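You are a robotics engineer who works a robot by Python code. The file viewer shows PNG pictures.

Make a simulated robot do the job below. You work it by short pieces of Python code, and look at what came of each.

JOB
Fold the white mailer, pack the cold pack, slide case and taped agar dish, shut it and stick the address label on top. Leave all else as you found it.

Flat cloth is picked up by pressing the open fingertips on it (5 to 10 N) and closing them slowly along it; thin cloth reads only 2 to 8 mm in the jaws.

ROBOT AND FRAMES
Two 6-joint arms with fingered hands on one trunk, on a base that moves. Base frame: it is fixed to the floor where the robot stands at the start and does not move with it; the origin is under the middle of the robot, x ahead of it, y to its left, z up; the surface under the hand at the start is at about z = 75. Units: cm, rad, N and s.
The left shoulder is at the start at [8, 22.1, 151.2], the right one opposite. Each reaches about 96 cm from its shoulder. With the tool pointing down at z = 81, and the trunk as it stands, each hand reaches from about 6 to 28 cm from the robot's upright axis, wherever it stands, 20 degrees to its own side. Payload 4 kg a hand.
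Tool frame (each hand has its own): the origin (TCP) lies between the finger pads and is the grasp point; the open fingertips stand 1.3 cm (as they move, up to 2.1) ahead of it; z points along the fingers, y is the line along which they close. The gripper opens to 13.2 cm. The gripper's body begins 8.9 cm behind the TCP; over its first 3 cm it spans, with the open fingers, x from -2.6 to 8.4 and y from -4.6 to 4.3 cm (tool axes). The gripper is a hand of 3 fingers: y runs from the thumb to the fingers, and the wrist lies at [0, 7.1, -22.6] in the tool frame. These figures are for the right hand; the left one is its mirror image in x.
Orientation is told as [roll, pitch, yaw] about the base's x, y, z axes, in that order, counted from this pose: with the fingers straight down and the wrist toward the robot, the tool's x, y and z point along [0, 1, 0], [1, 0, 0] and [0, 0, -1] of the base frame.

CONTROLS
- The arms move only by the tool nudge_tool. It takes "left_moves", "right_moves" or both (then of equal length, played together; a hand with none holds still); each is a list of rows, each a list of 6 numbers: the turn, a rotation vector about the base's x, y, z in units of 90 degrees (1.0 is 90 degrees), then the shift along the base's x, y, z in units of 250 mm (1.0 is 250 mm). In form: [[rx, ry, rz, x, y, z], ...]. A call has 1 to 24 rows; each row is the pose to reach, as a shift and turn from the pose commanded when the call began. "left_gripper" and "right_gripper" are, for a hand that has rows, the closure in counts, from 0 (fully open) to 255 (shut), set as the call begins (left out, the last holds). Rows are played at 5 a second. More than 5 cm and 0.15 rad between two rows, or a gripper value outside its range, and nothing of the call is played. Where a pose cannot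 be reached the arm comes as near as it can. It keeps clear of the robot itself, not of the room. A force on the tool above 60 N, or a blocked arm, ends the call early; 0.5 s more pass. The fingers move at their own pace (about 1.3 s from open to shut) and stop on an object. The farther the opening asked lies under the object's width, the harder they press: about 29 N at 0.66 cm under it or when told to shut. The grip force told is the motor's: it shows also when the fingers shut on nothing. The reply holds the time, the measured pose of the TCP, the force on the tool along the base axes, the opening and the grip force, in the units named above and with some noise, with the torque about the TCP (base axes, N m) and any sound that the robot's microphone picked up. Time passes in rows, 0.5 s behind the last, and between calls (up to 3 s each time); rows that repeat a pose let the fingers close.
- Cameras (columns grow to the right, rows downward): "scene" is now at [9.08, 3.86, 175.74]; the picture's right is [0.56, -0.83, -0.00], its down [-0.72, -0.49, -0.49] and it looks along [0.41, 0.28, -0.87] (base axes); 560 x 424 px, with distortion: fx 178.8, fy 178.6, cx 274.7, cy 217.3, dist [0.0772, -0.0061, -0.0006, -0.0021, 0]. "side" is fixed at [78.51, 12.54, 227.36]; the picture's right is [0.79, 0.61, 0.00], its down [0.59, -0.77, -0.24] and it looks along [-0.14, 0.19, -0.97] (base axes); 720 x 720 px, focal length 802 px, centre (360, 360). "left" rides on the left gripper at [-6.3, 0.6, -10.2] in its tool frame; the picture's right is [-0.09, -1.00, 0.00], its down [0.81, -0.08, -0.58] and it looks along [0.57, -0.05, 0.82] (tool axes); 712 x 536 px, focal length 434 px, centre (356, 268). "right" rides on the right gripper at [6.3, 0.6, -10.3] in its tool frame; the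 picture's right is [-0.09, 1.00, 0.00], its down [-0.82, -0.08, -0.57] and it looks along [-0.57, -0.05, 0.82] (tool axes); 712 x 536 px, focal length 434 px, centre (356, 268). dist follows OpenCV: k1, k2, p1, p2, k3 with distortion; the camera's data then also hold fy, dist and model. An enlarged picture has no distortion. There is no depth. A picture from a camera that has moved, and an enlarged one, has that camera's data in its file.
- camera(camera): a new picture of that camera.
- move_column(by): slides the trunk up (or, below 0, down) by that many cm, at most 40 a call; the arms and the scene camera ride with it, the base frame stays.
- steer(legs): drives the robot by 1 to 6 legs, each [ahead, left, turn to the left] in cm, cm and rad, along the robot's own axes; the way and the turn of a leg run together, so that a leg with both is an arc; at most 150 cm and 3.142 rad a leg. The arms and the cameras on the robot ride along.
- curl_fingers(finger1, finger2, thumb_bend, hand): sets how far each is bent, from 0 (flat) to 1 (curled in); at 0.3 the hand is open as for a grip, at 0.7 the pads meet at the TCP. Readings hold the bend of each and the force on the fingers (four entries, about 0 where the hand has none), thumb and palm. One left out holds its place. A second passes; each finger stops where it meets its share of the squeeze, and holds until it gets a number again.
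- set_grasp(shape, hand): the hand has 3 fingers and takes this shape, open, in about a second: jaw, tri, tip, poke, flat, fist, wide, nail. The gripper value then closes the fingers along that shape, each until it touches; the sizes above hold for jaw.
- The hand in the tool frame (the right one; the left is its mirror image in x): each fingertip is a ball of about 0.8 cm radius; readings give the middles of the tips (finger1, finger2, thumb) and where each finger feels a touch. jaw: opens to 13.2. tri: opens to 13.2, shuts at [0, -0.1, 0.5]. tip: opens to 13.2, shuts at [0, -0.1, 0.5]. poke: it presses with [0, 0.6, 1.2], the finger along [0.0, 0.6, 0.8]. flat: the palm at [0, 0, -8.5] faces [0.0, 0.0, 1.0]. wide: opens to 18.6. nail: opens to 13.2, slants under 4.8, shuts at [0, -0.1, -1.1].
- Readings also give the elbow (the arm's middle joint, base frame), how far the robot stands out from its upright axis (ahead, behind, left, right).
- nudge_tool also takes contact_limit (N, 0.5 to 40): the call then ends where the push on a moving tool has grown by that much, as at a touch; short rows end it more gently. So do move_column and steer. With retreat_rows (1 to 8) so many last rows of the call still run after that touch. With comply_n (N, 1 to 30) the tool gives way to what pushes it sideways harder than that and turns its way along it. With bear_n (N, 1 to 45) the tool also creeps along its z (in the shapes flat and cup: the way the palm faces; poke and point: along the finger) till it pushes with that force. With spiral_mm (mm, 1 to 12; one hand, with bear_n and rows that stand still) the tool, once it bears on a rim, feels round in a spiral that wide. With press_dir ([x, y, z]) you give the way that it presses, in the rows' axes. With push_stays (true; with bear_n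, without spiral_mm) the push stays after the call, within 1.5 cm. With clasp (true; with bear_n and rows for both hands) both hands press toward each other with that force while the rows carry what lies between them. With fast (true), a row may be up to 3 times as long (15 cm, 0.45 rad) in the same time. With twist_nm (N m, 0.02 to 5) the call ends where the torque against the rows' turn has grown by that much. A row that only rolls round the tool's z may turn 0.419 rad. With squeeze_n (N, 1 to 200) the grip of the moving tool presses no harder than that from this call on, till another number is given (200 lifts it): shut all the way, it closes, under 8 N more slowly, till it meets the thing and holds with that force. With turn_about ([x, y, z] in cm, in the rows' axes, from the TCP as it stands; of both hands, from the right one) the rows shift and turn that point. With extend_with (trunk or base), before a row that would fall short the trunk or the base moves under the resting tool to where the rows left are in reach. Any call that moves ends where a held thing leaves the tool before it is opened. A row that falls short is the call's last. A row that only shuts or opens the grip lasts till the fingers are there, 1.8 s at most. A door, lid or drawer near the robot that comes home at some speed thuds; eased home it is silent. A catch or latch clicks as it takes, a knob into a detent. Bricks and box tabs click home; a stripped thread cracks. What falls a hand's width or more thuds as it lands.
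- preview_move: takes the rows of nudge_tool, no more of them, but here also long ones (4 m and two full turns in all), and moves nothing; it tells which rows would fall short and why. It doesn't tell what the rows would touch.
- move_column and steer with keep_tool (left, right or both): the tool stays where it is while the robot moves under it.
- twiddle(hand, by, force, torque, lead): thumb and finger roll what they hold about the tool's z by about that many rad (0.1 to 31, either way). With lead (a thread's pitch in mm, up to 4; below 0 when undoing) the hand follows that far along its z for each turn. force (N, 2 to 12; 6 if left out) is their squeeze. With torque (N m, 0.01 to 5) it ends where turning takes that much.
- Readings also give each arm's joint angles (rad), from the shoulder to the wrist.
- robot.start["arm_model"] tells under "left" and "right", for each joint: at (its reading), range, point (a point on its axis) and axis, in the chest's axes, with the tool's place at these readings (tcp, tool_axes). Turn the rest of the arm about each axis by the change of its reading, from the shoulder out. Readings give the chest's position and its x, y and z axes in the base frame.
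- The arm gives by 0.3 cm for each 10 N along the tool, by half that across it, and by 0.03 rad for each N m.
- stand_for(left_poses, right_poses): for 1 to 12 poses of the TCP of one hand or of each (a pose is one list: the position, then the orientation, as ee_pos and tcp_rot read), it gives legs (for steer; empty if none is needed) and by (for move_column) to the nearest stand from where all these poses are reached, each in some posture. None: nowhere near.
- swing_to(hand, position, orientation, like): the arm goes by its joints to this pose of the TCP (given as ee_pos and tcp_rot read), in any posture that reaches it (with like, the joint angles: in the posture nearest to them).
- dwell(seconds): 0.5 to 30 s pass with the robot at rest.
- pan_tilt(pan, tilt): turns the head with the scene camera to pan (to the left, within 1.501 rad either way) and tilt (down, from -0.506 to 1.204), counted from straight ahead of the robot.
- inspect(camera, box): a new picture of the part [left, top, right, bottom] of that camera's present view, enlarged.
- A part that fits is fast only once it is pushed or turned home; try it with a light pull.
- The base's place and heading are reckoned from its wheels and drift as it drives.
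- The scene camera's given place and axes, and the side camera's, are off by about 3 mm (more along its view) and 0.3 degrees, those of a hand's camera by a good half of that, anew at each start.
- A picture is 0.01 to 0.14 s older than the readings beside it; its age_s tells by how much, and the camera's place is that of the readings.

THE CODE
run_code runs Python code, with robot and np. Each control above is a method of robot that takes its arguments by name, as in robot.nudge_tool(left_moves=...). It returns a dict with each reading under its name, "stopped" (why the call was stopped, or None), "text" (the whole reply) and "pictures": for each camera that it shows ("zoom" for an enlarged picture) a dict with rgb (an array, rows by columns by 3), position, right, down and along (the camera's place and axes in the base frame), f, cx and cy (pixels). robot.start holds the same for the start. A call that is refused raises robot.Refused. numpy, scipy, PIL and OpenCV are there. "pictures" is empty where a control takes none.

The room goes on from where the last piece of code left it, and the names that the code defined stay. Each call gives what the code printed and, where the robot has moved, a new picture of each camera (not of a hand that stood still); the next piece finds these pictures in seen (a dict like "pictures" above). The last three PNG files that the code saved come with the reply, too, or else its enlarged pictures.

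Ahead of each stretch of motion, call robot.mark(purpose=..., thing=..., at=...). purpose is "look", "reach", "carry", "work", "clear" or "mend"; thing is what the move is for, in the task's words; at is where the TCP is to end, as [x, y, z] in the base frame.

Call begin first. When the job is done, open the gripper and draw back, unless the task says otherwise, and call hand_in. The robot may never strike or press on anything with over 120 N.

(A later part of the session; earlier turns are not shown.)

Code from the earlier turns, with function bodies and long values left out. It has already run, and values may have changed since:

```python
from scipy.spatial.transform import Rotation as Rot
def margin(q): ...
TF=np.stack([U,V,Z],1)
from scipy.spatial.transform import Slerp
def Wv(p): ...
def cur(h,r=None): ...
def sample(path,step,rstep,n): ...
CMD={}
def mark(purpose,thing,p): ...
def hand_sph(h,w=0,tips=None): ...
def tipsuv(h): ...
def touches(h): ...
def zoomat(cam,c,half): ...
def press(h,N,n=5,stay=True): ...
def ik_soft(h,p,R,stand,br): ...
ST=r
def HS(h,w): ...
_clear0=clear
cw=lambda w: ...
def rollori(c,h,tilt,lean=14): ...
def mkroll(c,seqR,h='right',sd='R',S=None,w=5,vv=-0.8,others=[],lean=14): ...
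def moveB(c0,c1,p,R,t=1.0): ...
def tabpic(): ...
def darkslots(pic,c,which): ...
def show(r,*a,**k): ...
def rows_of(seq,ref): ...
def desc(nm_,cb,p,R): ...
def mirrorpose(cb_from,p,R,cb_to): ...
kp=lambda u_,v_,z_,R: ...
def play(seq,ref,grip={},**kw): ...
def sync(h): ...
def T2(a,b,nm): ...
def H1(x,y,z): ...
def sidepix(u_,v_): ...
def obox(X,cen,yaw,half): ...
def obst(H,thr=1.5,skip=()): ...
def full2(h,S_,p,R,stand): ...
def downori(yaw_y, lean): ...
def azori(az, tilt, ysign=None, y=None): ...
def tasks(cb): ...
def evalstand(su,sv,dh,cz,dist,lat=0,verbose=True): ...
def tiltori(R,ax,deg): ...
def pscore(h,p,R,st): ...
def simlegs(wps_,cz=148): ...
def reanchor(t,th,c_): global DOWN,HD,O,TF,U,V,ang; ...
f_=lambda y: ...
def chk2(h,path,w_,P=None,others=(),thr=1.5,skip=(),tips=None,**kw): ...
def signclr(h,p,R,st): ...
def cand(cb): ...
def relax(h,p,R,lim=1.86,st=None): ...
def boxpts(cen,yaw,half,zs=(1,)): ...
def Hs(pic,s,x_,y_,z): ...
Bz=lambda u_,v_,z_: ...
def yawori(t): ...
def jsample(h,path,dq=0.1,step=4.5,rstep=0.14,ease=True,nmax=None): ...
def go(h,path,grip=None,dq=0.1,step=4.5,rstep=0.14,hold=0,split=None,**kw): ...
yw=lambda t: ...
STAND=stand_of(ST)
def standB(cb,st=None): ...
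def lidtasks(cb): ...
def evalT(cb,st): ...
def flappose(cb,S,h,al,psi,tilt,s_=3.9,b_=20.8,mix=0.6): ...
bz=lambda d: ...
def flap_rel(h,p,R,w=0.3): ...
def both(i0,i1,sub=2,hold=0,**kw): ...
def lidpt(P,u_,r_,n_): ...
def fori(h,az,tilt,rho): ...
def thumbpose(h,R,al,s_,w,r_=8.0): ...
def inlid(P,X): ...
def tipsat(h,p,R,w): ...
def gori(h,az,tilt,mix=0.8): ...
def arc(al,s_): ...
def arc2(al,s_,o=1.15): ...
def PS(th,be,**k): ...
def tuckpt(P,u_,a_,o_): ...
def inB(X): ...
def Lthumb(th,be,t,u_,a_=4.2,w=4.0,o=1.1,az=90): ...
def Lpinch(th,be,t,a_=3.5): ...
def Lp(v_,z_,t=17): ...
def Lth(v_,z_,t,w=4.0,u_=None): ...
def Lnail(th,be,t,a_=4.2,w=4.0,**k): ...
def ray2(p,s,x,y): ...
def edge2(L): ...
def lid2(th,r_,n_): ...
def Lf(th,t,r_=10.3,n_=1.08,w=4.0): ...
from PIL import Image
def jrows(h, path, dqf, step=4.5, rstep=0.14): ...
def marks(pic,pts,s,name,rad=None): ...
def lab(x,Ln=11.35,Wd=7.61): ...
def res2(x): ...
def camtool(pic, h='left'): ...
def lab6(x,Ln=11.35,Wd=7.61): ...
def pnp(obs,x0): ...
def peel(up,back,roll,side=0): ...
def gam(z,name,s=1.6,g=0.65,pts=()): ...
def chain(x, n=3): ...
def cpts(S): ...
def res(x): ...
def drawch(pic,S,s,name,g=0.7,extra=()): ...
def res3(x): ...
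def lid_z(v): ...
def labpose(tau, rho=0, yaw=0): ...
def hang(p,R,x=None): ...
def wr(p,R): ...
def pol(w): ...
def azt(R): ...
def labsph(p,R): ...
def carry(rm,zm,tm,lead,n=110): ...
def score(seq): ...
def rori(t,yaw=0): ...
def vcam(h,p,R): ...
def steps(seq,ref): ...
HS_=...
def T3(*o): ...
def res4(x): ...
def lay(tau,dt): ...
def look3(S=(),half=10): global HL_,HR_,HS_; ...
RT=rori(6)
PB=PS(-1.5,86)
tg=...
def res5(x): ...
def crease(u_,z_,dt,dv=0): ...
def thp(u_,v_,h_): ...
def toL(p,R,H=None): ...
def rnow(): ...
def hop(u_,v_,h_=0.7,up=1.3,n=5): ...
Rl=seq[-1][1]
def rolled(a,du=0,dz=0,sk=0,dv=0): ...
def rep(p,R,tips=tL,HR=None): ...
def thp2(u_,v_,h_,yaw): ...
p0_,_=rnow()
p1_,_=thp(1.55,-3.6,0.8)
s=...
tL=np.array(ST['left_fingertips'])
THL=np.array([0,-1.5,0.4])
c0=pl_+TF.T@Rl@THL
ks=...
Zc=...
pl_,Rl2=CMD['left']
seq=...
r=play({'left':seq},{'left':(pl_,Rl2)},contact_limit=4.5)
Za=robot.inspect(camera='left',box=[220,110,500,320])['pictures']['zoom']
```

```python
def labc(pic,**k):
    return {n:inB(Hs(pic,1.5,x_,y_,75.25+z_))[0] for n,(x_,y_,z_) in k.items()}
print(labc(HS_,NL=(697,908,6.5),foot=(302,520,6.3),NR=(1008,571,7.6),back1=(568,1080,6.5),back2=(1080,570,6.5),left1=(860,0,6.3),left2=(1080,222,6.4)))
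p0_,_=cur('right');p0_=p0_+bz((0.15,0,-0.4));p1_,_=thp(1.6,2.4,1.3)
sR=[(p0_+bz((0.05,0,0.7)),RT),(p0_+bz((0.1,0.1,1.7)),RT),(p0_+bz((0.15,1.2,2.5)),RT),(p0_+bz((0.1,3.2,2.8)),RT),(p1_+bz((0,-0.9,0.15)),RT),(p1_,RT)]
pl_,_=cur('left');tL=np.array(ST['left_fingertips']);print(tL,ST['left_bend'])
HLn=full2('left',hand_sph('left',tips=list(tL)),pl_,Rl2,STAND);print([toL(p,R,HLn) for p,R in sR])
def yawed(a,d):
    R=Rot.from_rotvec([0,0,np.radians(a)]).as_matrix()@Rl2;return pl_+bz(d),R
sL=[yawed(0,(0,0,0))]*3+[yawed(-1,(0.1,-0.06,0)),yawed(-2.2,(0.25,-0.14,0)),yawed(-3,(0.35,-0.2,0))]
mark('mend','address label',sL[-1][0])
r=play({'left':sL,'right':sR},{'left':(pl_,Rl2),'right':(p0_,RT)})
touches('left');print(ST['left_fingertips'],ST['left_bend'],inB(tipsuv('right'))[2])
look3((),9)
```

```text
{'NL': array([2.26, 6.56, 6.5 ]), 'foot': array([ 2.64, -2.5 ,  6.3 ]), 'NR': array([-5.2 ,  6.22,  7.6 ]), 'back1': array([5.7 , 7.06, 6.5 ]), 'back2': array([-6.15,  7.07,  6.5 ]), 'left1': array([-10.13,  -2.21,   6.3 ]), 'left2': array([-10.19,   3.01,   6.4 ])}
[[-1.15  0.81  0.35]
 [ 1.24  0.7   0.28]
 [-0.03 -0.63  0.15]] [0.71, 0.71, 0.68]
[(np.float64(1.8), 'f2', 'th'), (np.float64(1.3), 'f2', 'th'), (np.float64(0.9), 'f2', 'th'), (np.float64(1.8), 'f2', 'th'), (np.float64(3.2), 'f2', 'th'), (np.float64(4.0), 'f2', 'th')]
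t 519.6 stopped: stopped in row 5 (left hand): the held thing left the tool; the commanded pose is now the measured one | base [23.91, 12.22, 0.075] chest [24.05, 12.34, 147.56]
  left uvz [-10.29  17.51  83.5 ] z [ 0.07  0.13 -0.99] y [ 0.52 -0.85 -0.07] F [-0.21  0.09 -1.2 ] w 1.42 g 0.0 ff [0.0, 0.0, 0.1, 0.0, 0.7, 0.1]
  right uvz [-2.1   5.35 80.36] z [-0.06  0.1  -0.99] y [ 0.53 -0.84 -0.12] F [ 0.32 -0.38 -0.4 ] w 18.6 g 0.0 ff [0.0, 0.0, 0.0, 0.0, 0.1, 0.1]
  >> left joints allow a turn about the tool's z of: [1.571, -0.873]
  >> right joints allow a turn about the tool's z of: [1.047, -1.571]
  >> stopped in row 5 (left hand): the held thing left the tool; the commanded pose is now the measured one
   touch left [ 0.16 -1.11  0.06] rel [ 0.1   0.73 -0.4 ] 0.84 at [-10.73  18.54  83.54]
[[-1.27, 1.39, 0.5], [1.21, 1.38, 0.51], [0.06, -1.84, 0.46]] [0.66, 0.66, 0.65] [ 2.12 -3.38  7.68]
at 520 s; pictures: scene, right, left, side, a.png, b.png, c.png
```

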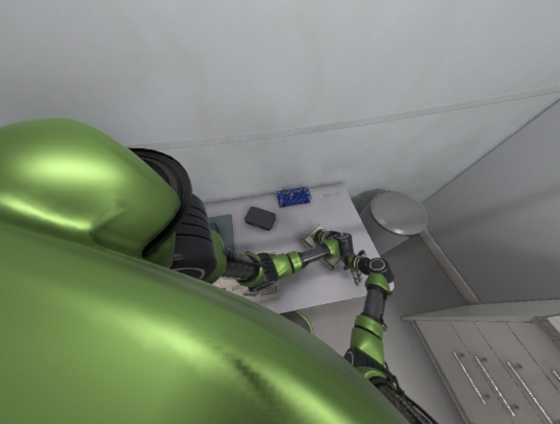

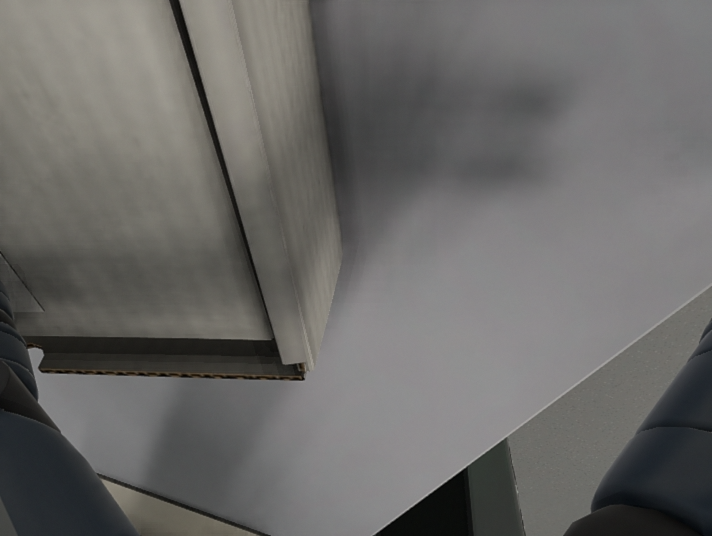

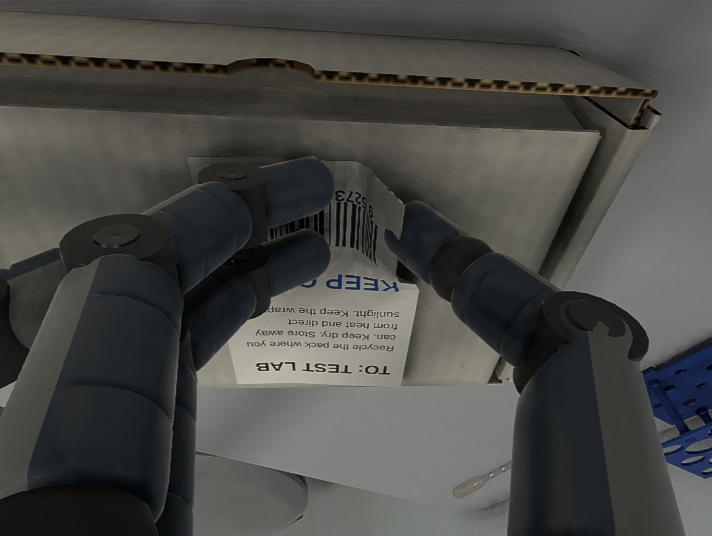

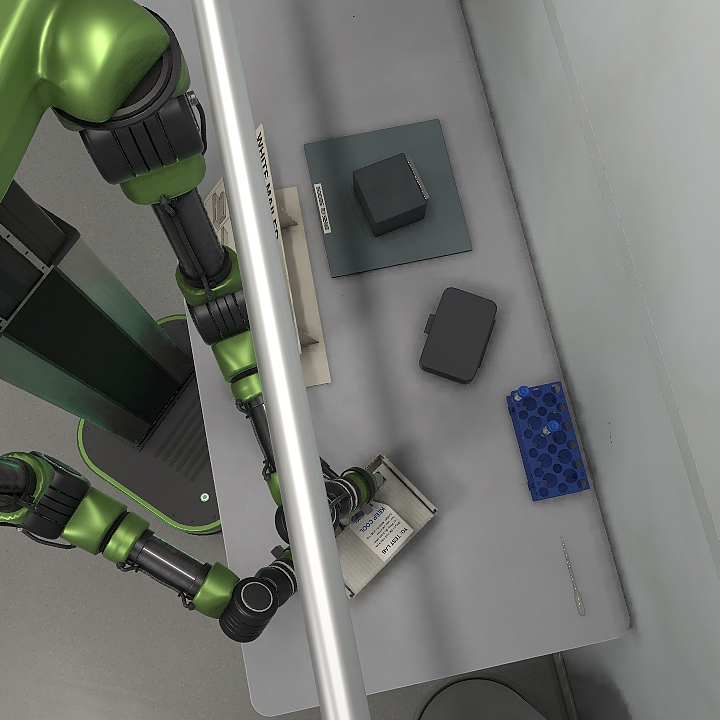

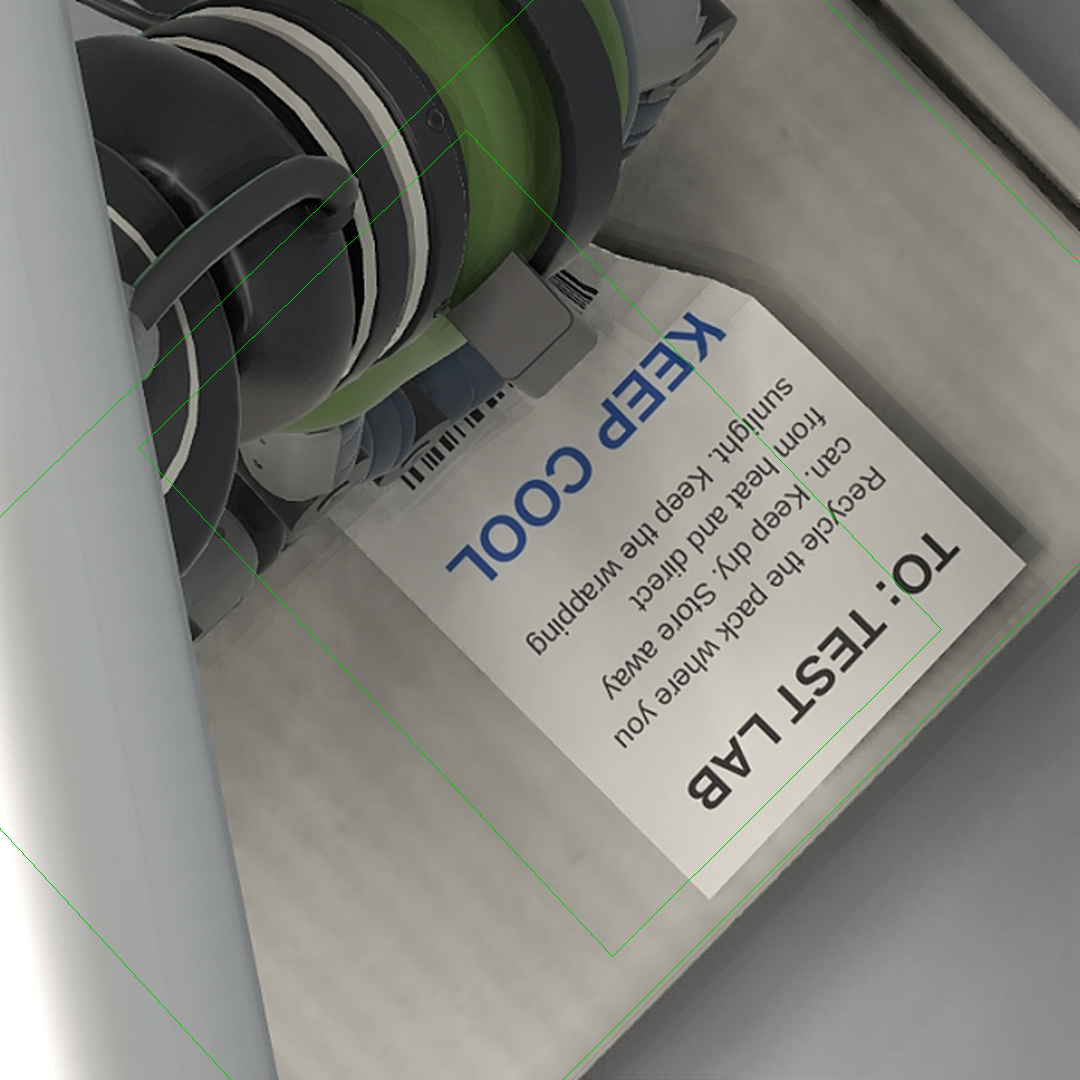

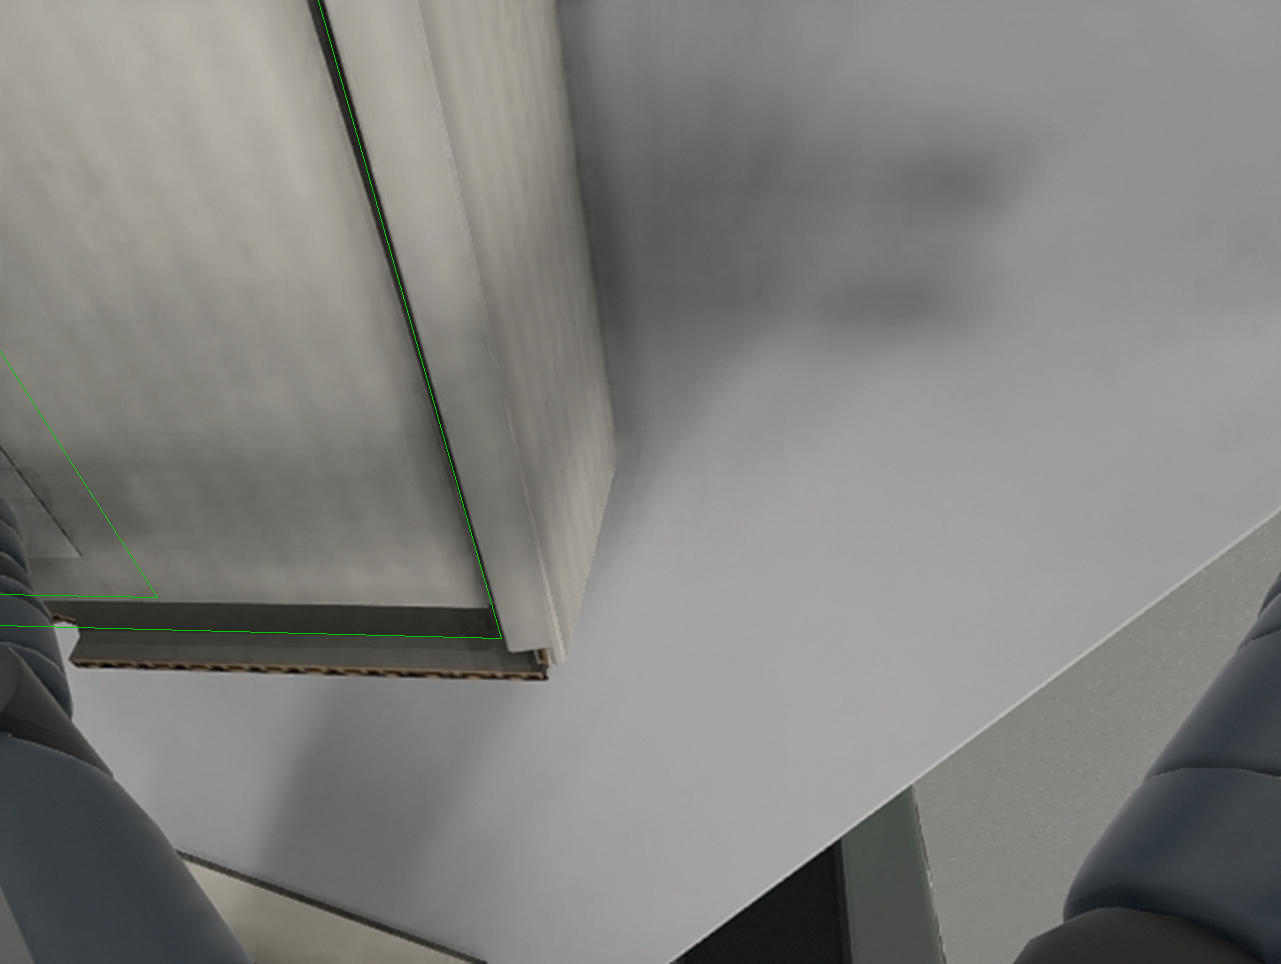

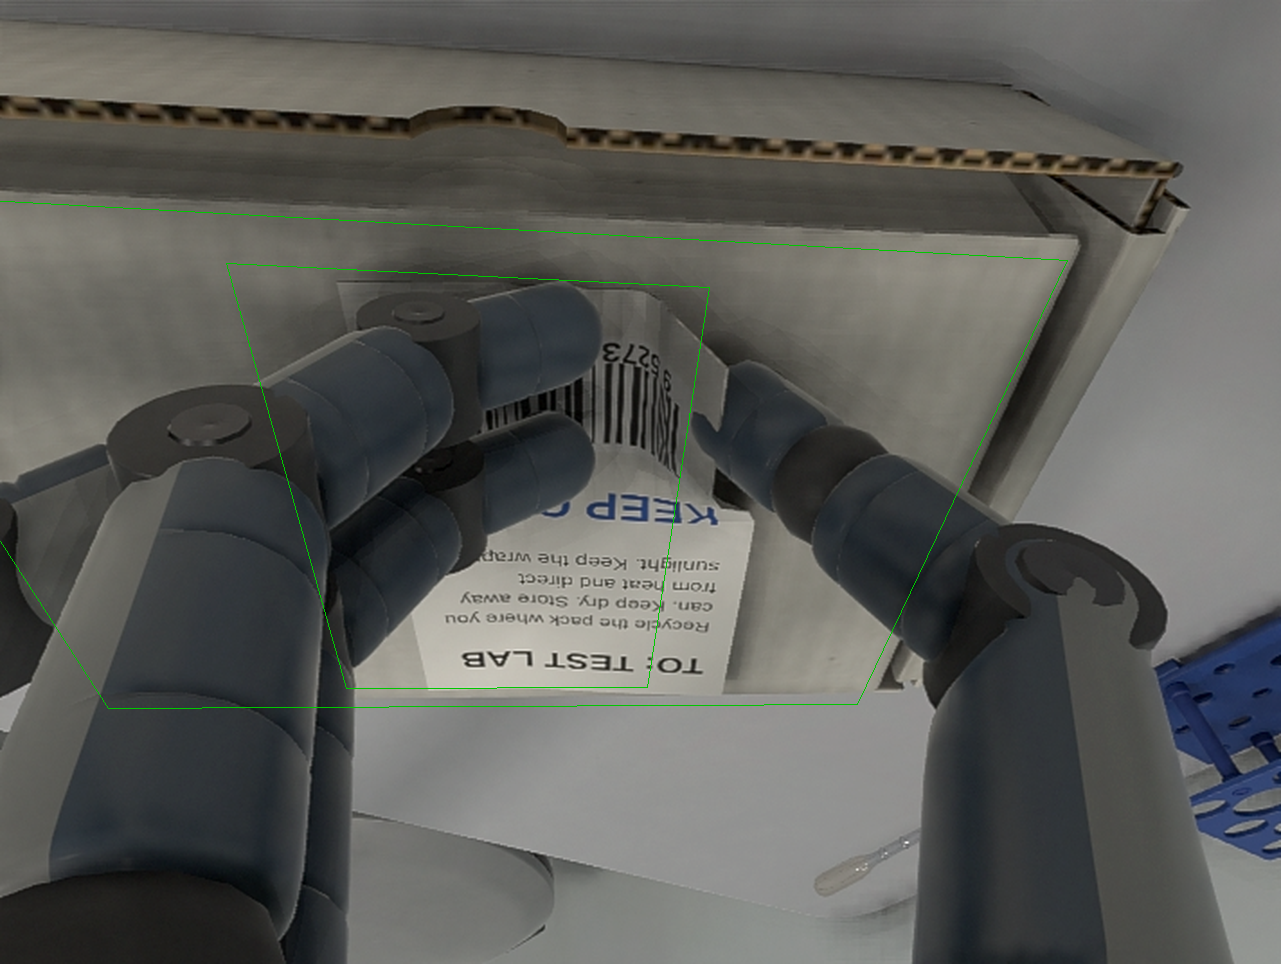

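```python
print(labc(HS_,NL=(709,898,6.5),foot=(330,516,6.3),NR=(1027,569,6.7)))
p0_,_=cur('right');p1_,_=thp(-1.2,2.2,0.8)
keys=[(p0_,RT),(p0_+bz((-0.1,2.5,0.7)),RT),(p1_+bz((0.8,-0.3,0.7)),RT),(p1_,RT)]
sR=sample(keys,2,0.1,6)
pl_,_=cur('left');tL=np.array(ST['left_fingertips']);HLn=full2('left',hand_sph('left',tips=list(tL)),pl_,Rl2,STAND);print([toL(p,R,HLn) for p,R in sR+[thp(-1.4,2.2,-0.3)]])
mark('work','address label',thp(-1.2,2.2,0)[0])
r=play({'right':sR},{'right':(p0_,RT)});touches('left')
if not r['stopped']:
    r=press('right',14,10,True);print(inB(tipsuv('right'))[2]);touches('left');print(ST['left_fingertips'])
    look3((),9);Za=robot.inspect(camera='left',box=[200,130,520,400])['pictures']['zoom'];gam(Za,'b.png',1.6,0.55)
```

```text
{'NL': array([2.  , 6.59, 6.5 ]), 'foot': array([ 2.25, -2.23,  6.3 ]), 'NR': array([-5.51,  6.44,  6.7 ])}
[(np.float64(0.9), 'f2', 'th'), (np.float64(1.2), 'f2', 'th'), (np.float64(1.7), 'f2', 'thtip'), (np.float64(2.3), 'f2', 'thtip'), (np.float64(3.1), 'f2tip', 'thtip'), (np.float64(3.2), 'f2tip', 'thtip'), (np.float64(3.2), 'f2tip', 'th')]
t 521.7 stopped: None | base [23.91, 12.22, 0.075] chest [24.1, 12.35, 147.56]
  left uvz [-10.2   17.45  83.62] z [ 0.07  0.13 -0.99] y [ 0.52 -0.85 -0.07] F [-0.31 -0.26  0.3 ] w 1.38 g 0.0 ff [0.2, 0.0, 0.0, 0.1, 0.3, 0.0]
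  right uvz [ 0.98 11.09 80.7 ] z [-0.06  0.1  -0.99] y [ 0.53 -0.84 -0.12] F [-0.01 -0.14  0.7 ] w 18.6 g 0.2 ff [0.0, 0.0, 0.0, 0.1, 0.0, 0.1]
  >> right joints allow a turn about the tool's z of: [1.047, -2.094]
   touch left [ 0.13 -0.91 -0.22] rel [ 0.14  0.63 -0.58] 0.87 at [-10.58  18.26  83.92]
t 523.9 stopped: None | base [23.91, 12.22, 0.075] chest [24.01, 12.37, 147.5]
  left uvz [-10.23  17.44  83.62] z [ 0.07  0.13 -0.99] y [ 0.52 -0.85 -0.07] F [-0.28  0.02 -0.6 ] w 1.19 g 0.1 ff [0.0, 0.1, 0.0, 0.1, 0.0, 0.1]
  right uvz [ 1.06 11.26 79.22] z [-0.08  0.14 -0.99] y [ 0.53 -0.83 -0.16] F [-2.19 -1.59 13.  ] w 18.6 g 0.1 ff [0.0, 0.1, 0.0, 0.0, 13.0, 0.0]
  >> right joints allow a turn about the tool's z of: [1.047, -2.094]
   touch right [  0.12 -10.18  -0.9 ] rel [0.12 0.12 0.59] 0.61 at [-4.16 19.67 81.74]
[-1.2   2.39  7.09]
[[-1.27, 1.39, 0.5], [1.21, 1.38, 0.51], [-0.03, -1.65, 0.46]]
at 524 s; pictures: scene, right, side, a.png, c.png, b.png
```

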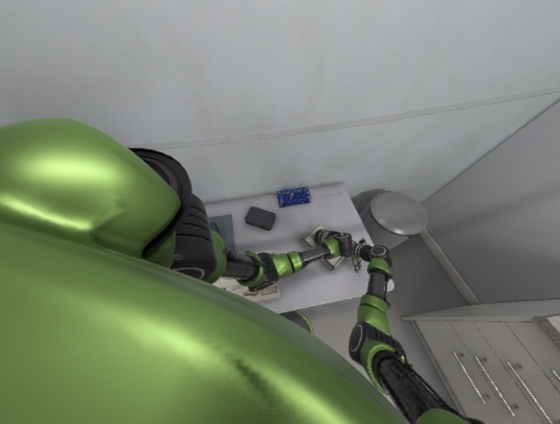

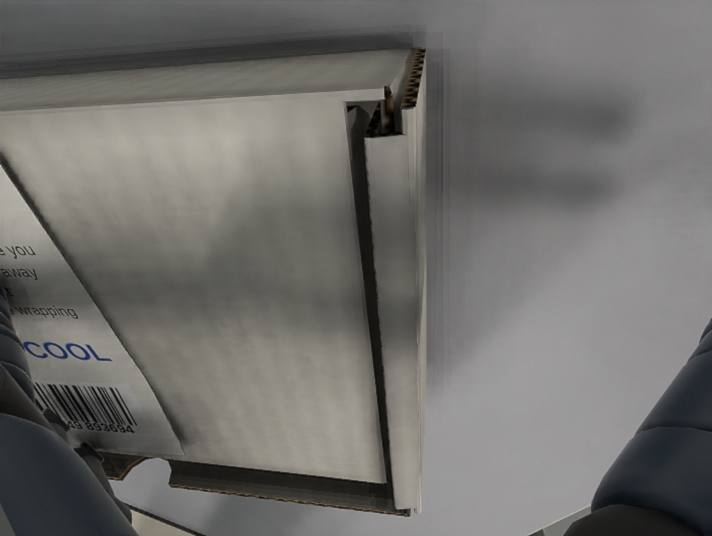

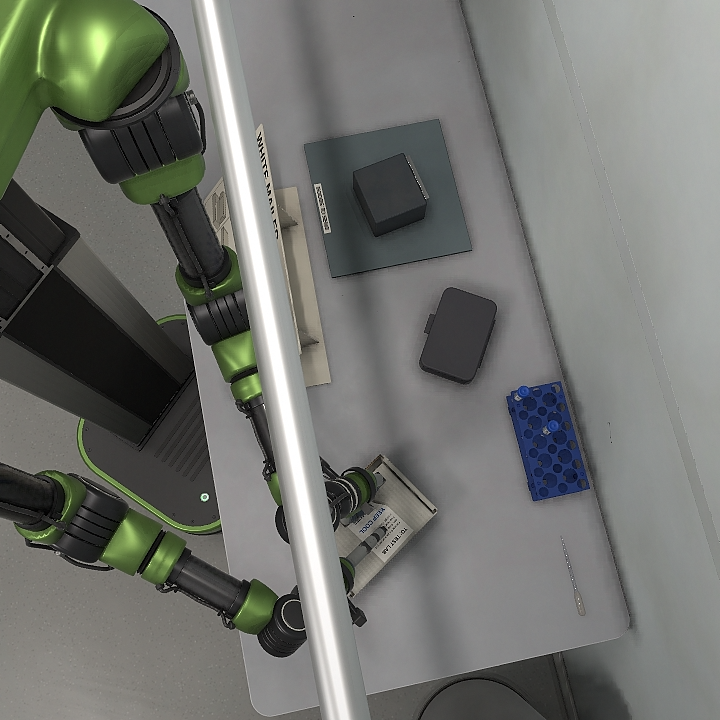

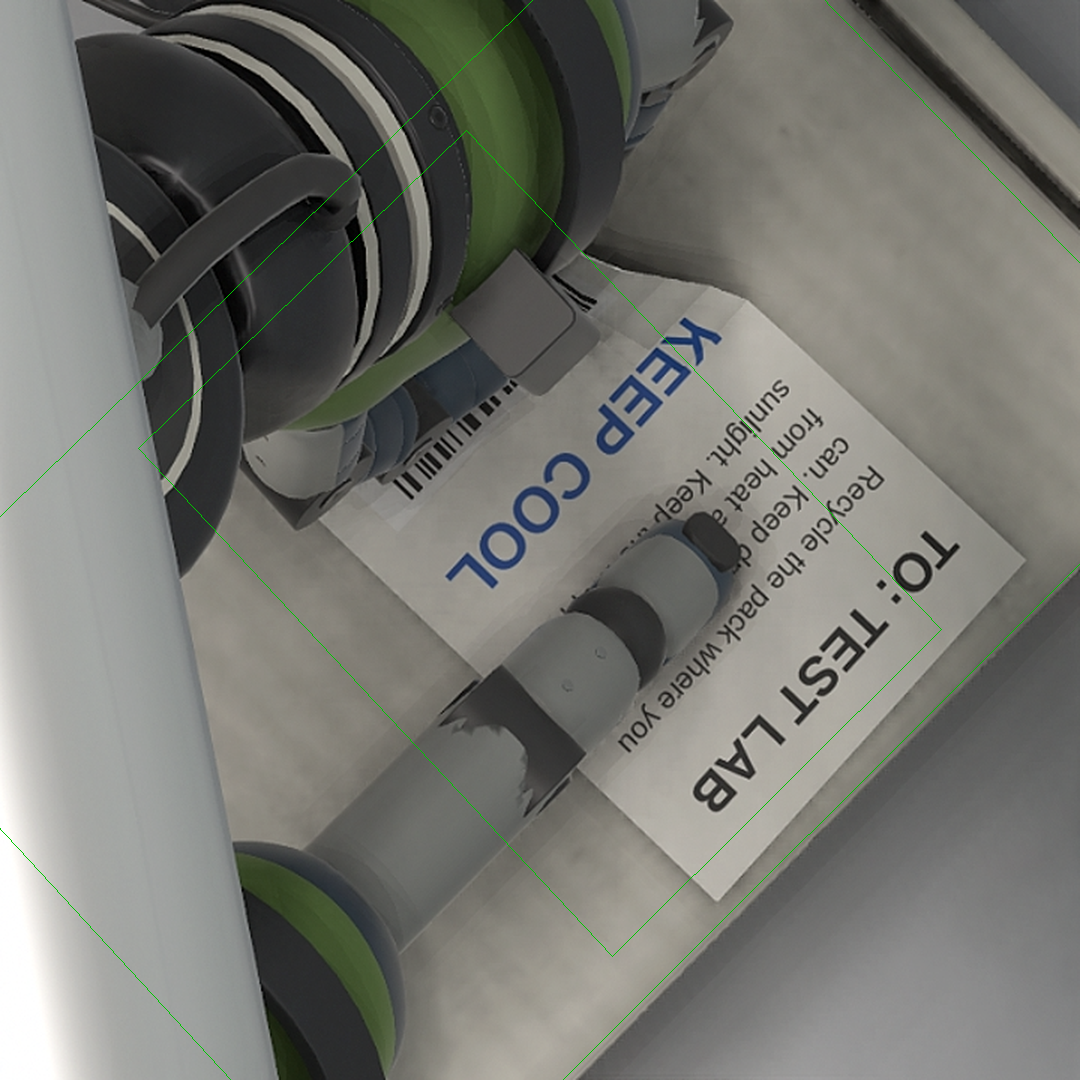

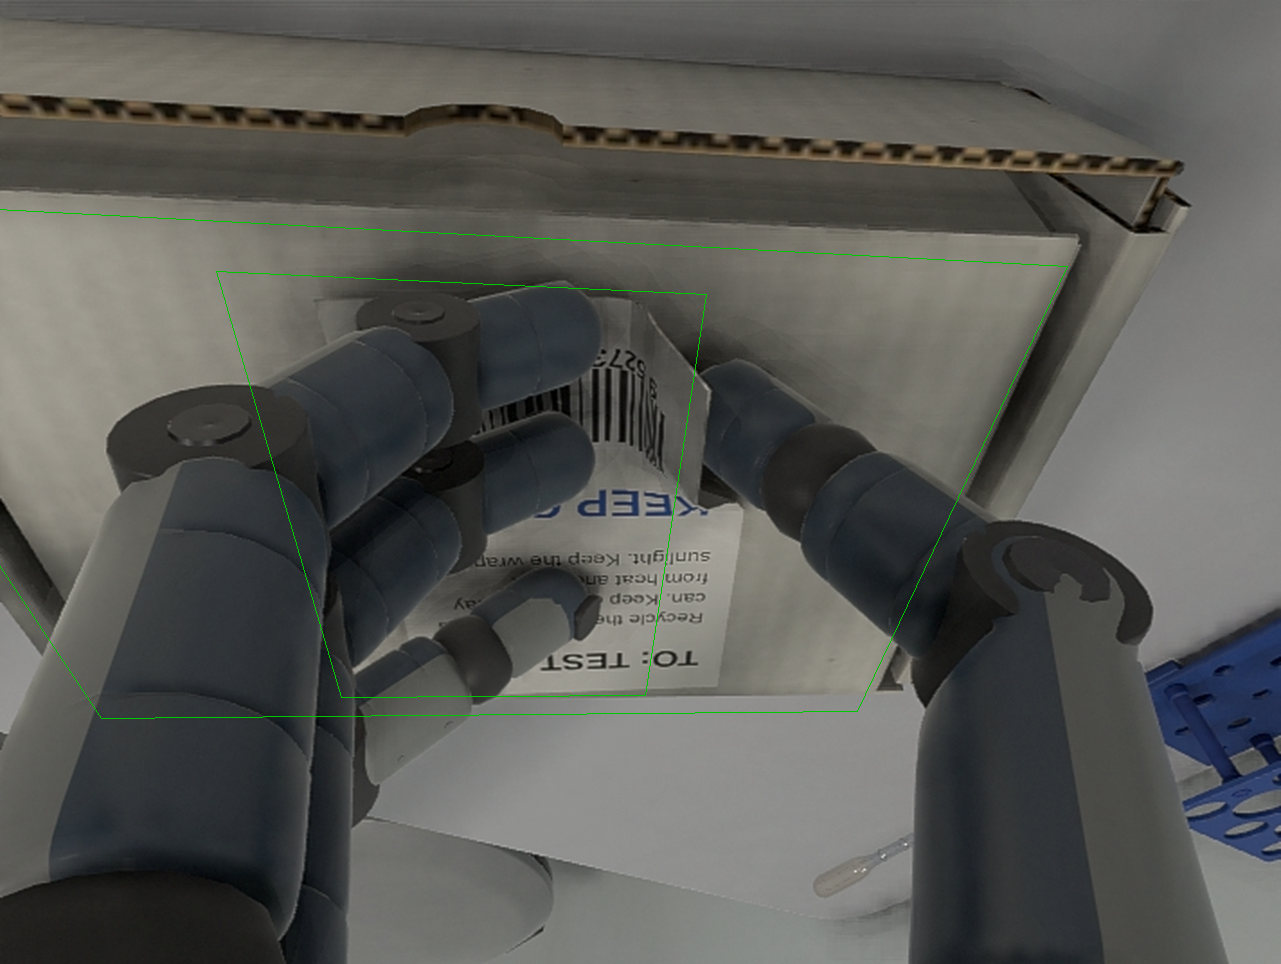

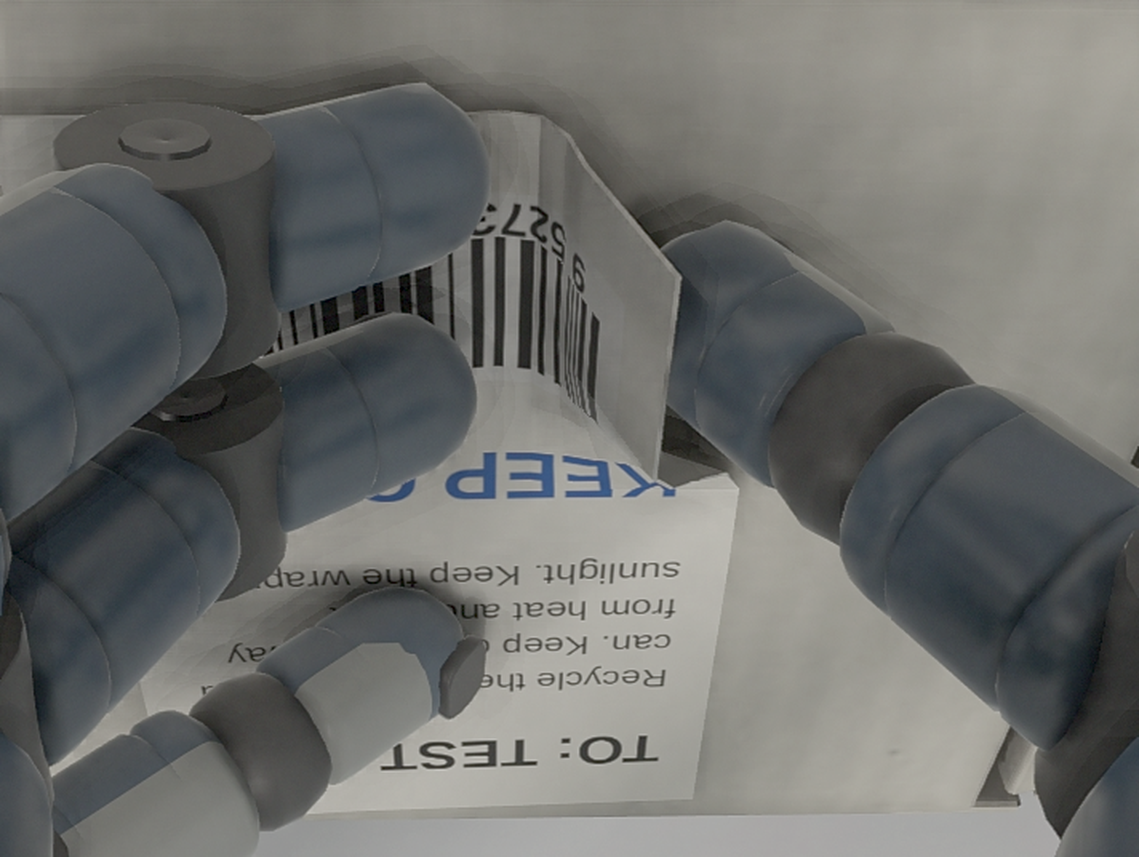

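```python
pl_,_=cur('left')
seq=[(pl_+bz(d),Rl2) for d in ((-0.1,0,0.35),(-0.4,0,0.7),(-0.8,0,1.1),(-1.1,0,1.4))]
mark('clear','address label',seq[-1][0])
r=play({'left':seq},{'left':(pl_,Rl2)},{'left':cw(3.0)},squeeze_n=200)
touches('left');touches('right');print(ST['left_fingertips'],[l for l in r['text'].split('\n') if 'press' in l])
look3((),9);Za=robot.inspect(camera='left',box=[200,130,520,400])['pictures']['zoom'];gam(Za,'b.png',1.6,0.55)
```

```text
t 525.1 stopped: None | base [23.91, 12.22, 0.075] chest [24.01, 12.37, 147.5]
  left uvz [-10.92  18.3   84.86] z [ 0.07  0.13 -0.99] y [ 0.52 -0.85 -0.07] F [ 0.77 -0.13 -0.6 ] w 3.01 g 0.0 ff [0.0, 0.0, 0.1, 0.1, 0.0, 0.0]
  right uvz [ 1.07 11.25 79.22] z [-0.08  0.14 -0.99] y [ 0.53 -0.83 -0.16] F [-1.2  -0.75 12.9 ] w 18.6 g 0.1 ff [0.1, 0.0, 0.1, 0.0, 13.0, 0.0]
  >> left joints allow a turn about the tool's z of: [1.571, -0.698]
   touch right [  0.1  -10.2   -0.92] rel [0.1  0.1  0.57] 0.59 at [-4.18 19.66 81.76]
[[-1.18, 2.25, 0.51], [1.2, 2.31, 0.48], [-0.07, -2.43, 0.47]] ['right_still pressing with: 14']
at 525 s; pictures: scene, left, side, a.png, c.png, b.png
```

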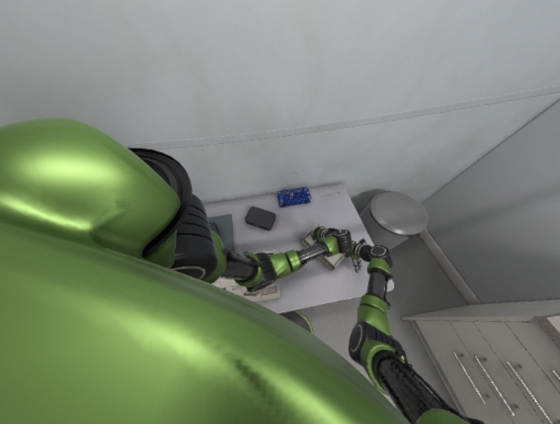

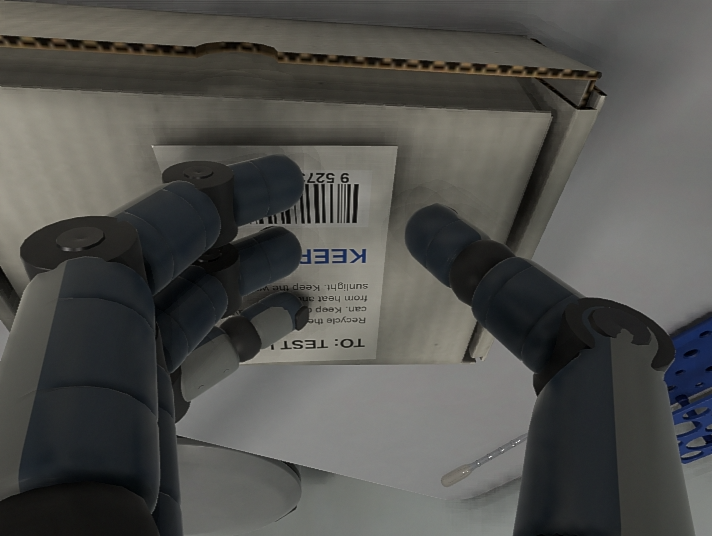

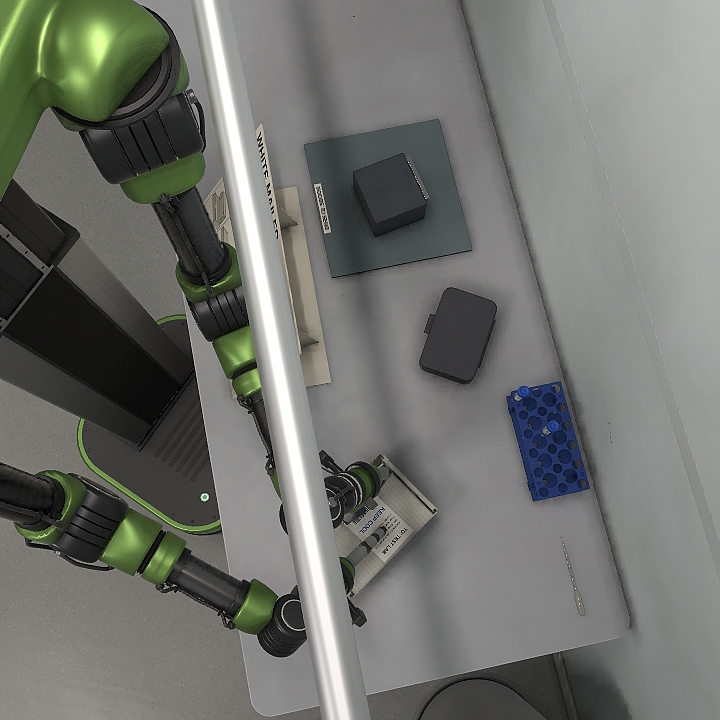

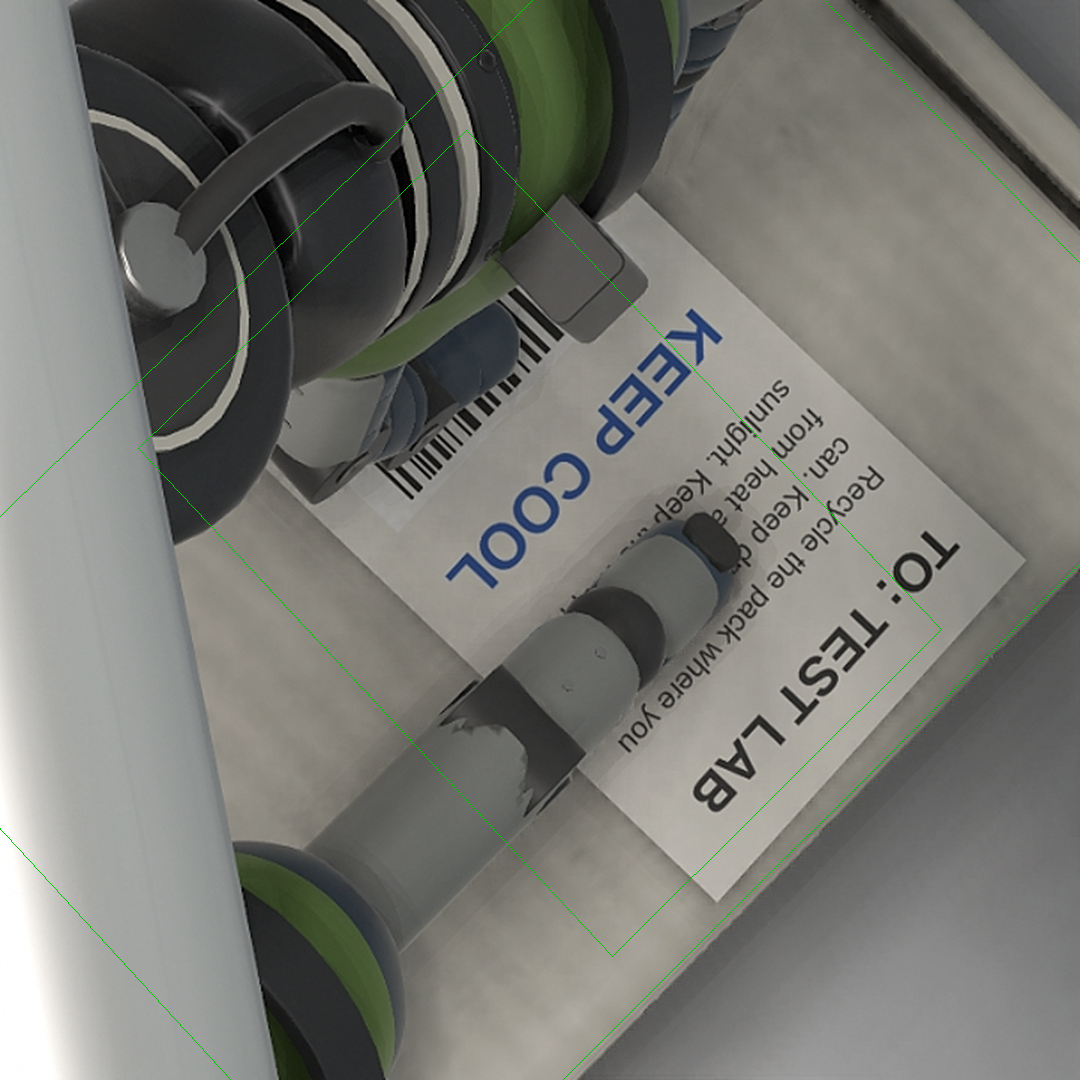

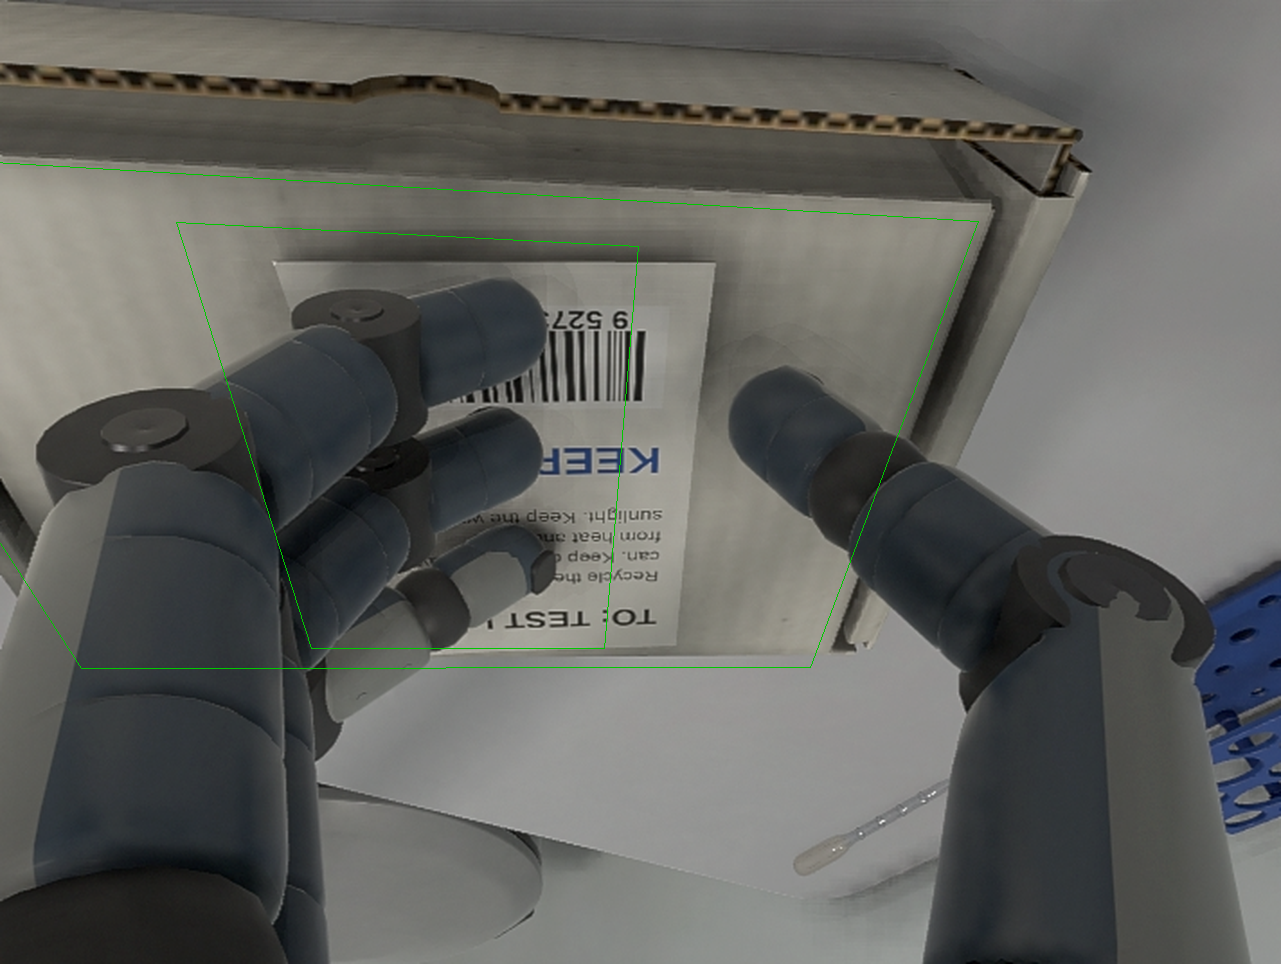

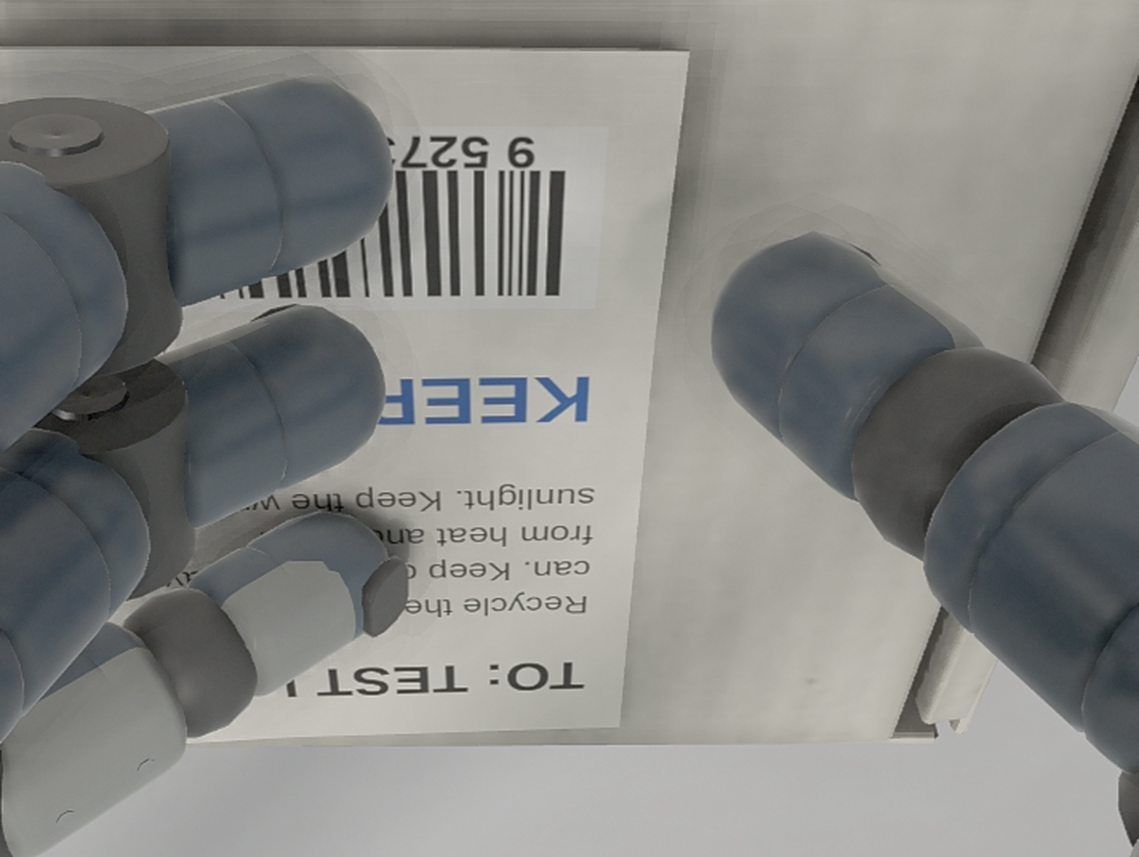

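```python
HS0=HS_
pl_,Rl3=CMD['left'];print(inB(pl_))
RF=Rot.from_rotvec(TF@bz((0,1,0))*np.radians(-22)).as_matrix()@Rl3
pF=Bz(-17,-2.5,20)
sl_=Slerp([0,1],Rot.from_matrix([Rl3,RF]))
keys=[(pl_,Rl3),(pl_+bz((-1.5,0,2.5)),sl_(0.1).as_matrix()),(pl_+bz((-6,0.5,6.5)),sl_(0.5).as_matrix()),(pF,RF)]
seq=sample(keys,3,0.1,8)
HRs=full2('right',hand_sph('right',tips=ST['right_fingertips']),*cur('right'),STAND)
for i,(p,R) in enumerate(seq):
    w_=min(3+2.8*(i+2.5),18.4);H=full2('left',HS('left',w_),p,R,STAND);Dm=np.linalg.norm(H[1][:,None]-HRs[1][None],axis=2)-H[2][:,None]-HRs[2][None]
    print(inB(p)[0],'w %.0f R %.1f'%(w_,Dm.min()),sorted(_clear0(H,PB,(),3).items(),key=lambda kv:kv[1])[:1],obst(H,4,('dish','label')),'sign %.1f'%signclr('left',p,R,STAND),'m %.2f'%margin(ik_soft('left',Wv(p),R,STAND,0)[0]))
Hf=full2('left',HS('left',18.4),pF,RF,STAND);print([toL(*thp(a,b,h),Hf) for a,b,h in ((-4,-3,0),(-4,-3,1),(-4.3,4.5,1))])
```

```text
[[-3.57 -3.82  9.77]]
[-4.26 -3.82 10.92] w 10 R 3.4 [('f1tip-lid', 3.0)] {} sign 6.4 m 0.30
[-5.72 -3.75 12.84] w 13 R 3.3 [] {} sign 6.2 m 0.30
[-7.53 -3.54 14.46] w 16 R 4.4 [] {} sign 6.0 m 0.30
[-9.35 -3.34 16.07] w 18 R 6.5 [] {} sign 5.9 m 0.30
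[-11.47  -3.11  17.22] w 18 R 8.9 [] {} sign 5.6 m 0.31
[-13.64  -2.87  18.31] w 18 R 11.2 [] {} sign 5.3 m 0.31
[-15.81  -2.63  19.4 ] w 18 R 13.7 [] {} sign 4.9 m 0.31
[-17.   -2.5  20. ] w 18 R 15.1 [] {} sign 4.7 m 0.30
[(np.float64(11.9), 'f1tip', 'palm'), (np.float64(11.4), 'f1tip', 'palm'), (np.float64(12.4), 'f2tip', 'palm')]
at 525 s; pictures: none, as the robot has not moved
```

```python
mark('clear','address label',pF)
r=play({'left':seq},{'left':(pl_,Rl3)},{'left':0},squeeze_n=200)
look3((),12);HS1=HS_
Image.fromarray(HS1['rgb']).resize((1080,1080),Image.LANCZOS).save('a.png')
```

```text
t 527.2 stopped: None | base [23.91, 12.22, 0.075] chest [24.01, 12.41, 147.5]
  left uvz [-16.71  30.69  95.31] z [ 0.27 -0.19 -0.94] y [ 0.49 -0.81  0.31] F [-0.2  -0.69 -0.2 ] w 18.39 g 0.0 ff [0.0, 0.0, 0.0, 0.1, 0.0, 0.0]
  right uvz [ 1.07 11.3  79.21] z [-0.08  0.14 -0.99] y [ 0.53 -0.83 -0.17] F [-1.84  0.01 13.8 ] w 18.58 g 0.1 ff [0.1, 0.0, 0.1, 0.0, 14.0, 0.0]
  >> left joints allow a turn about the tool's z of: [1.222, -0.349]
at 527 s; pictures: scene, left, side, b.png, c.png, a.png
```

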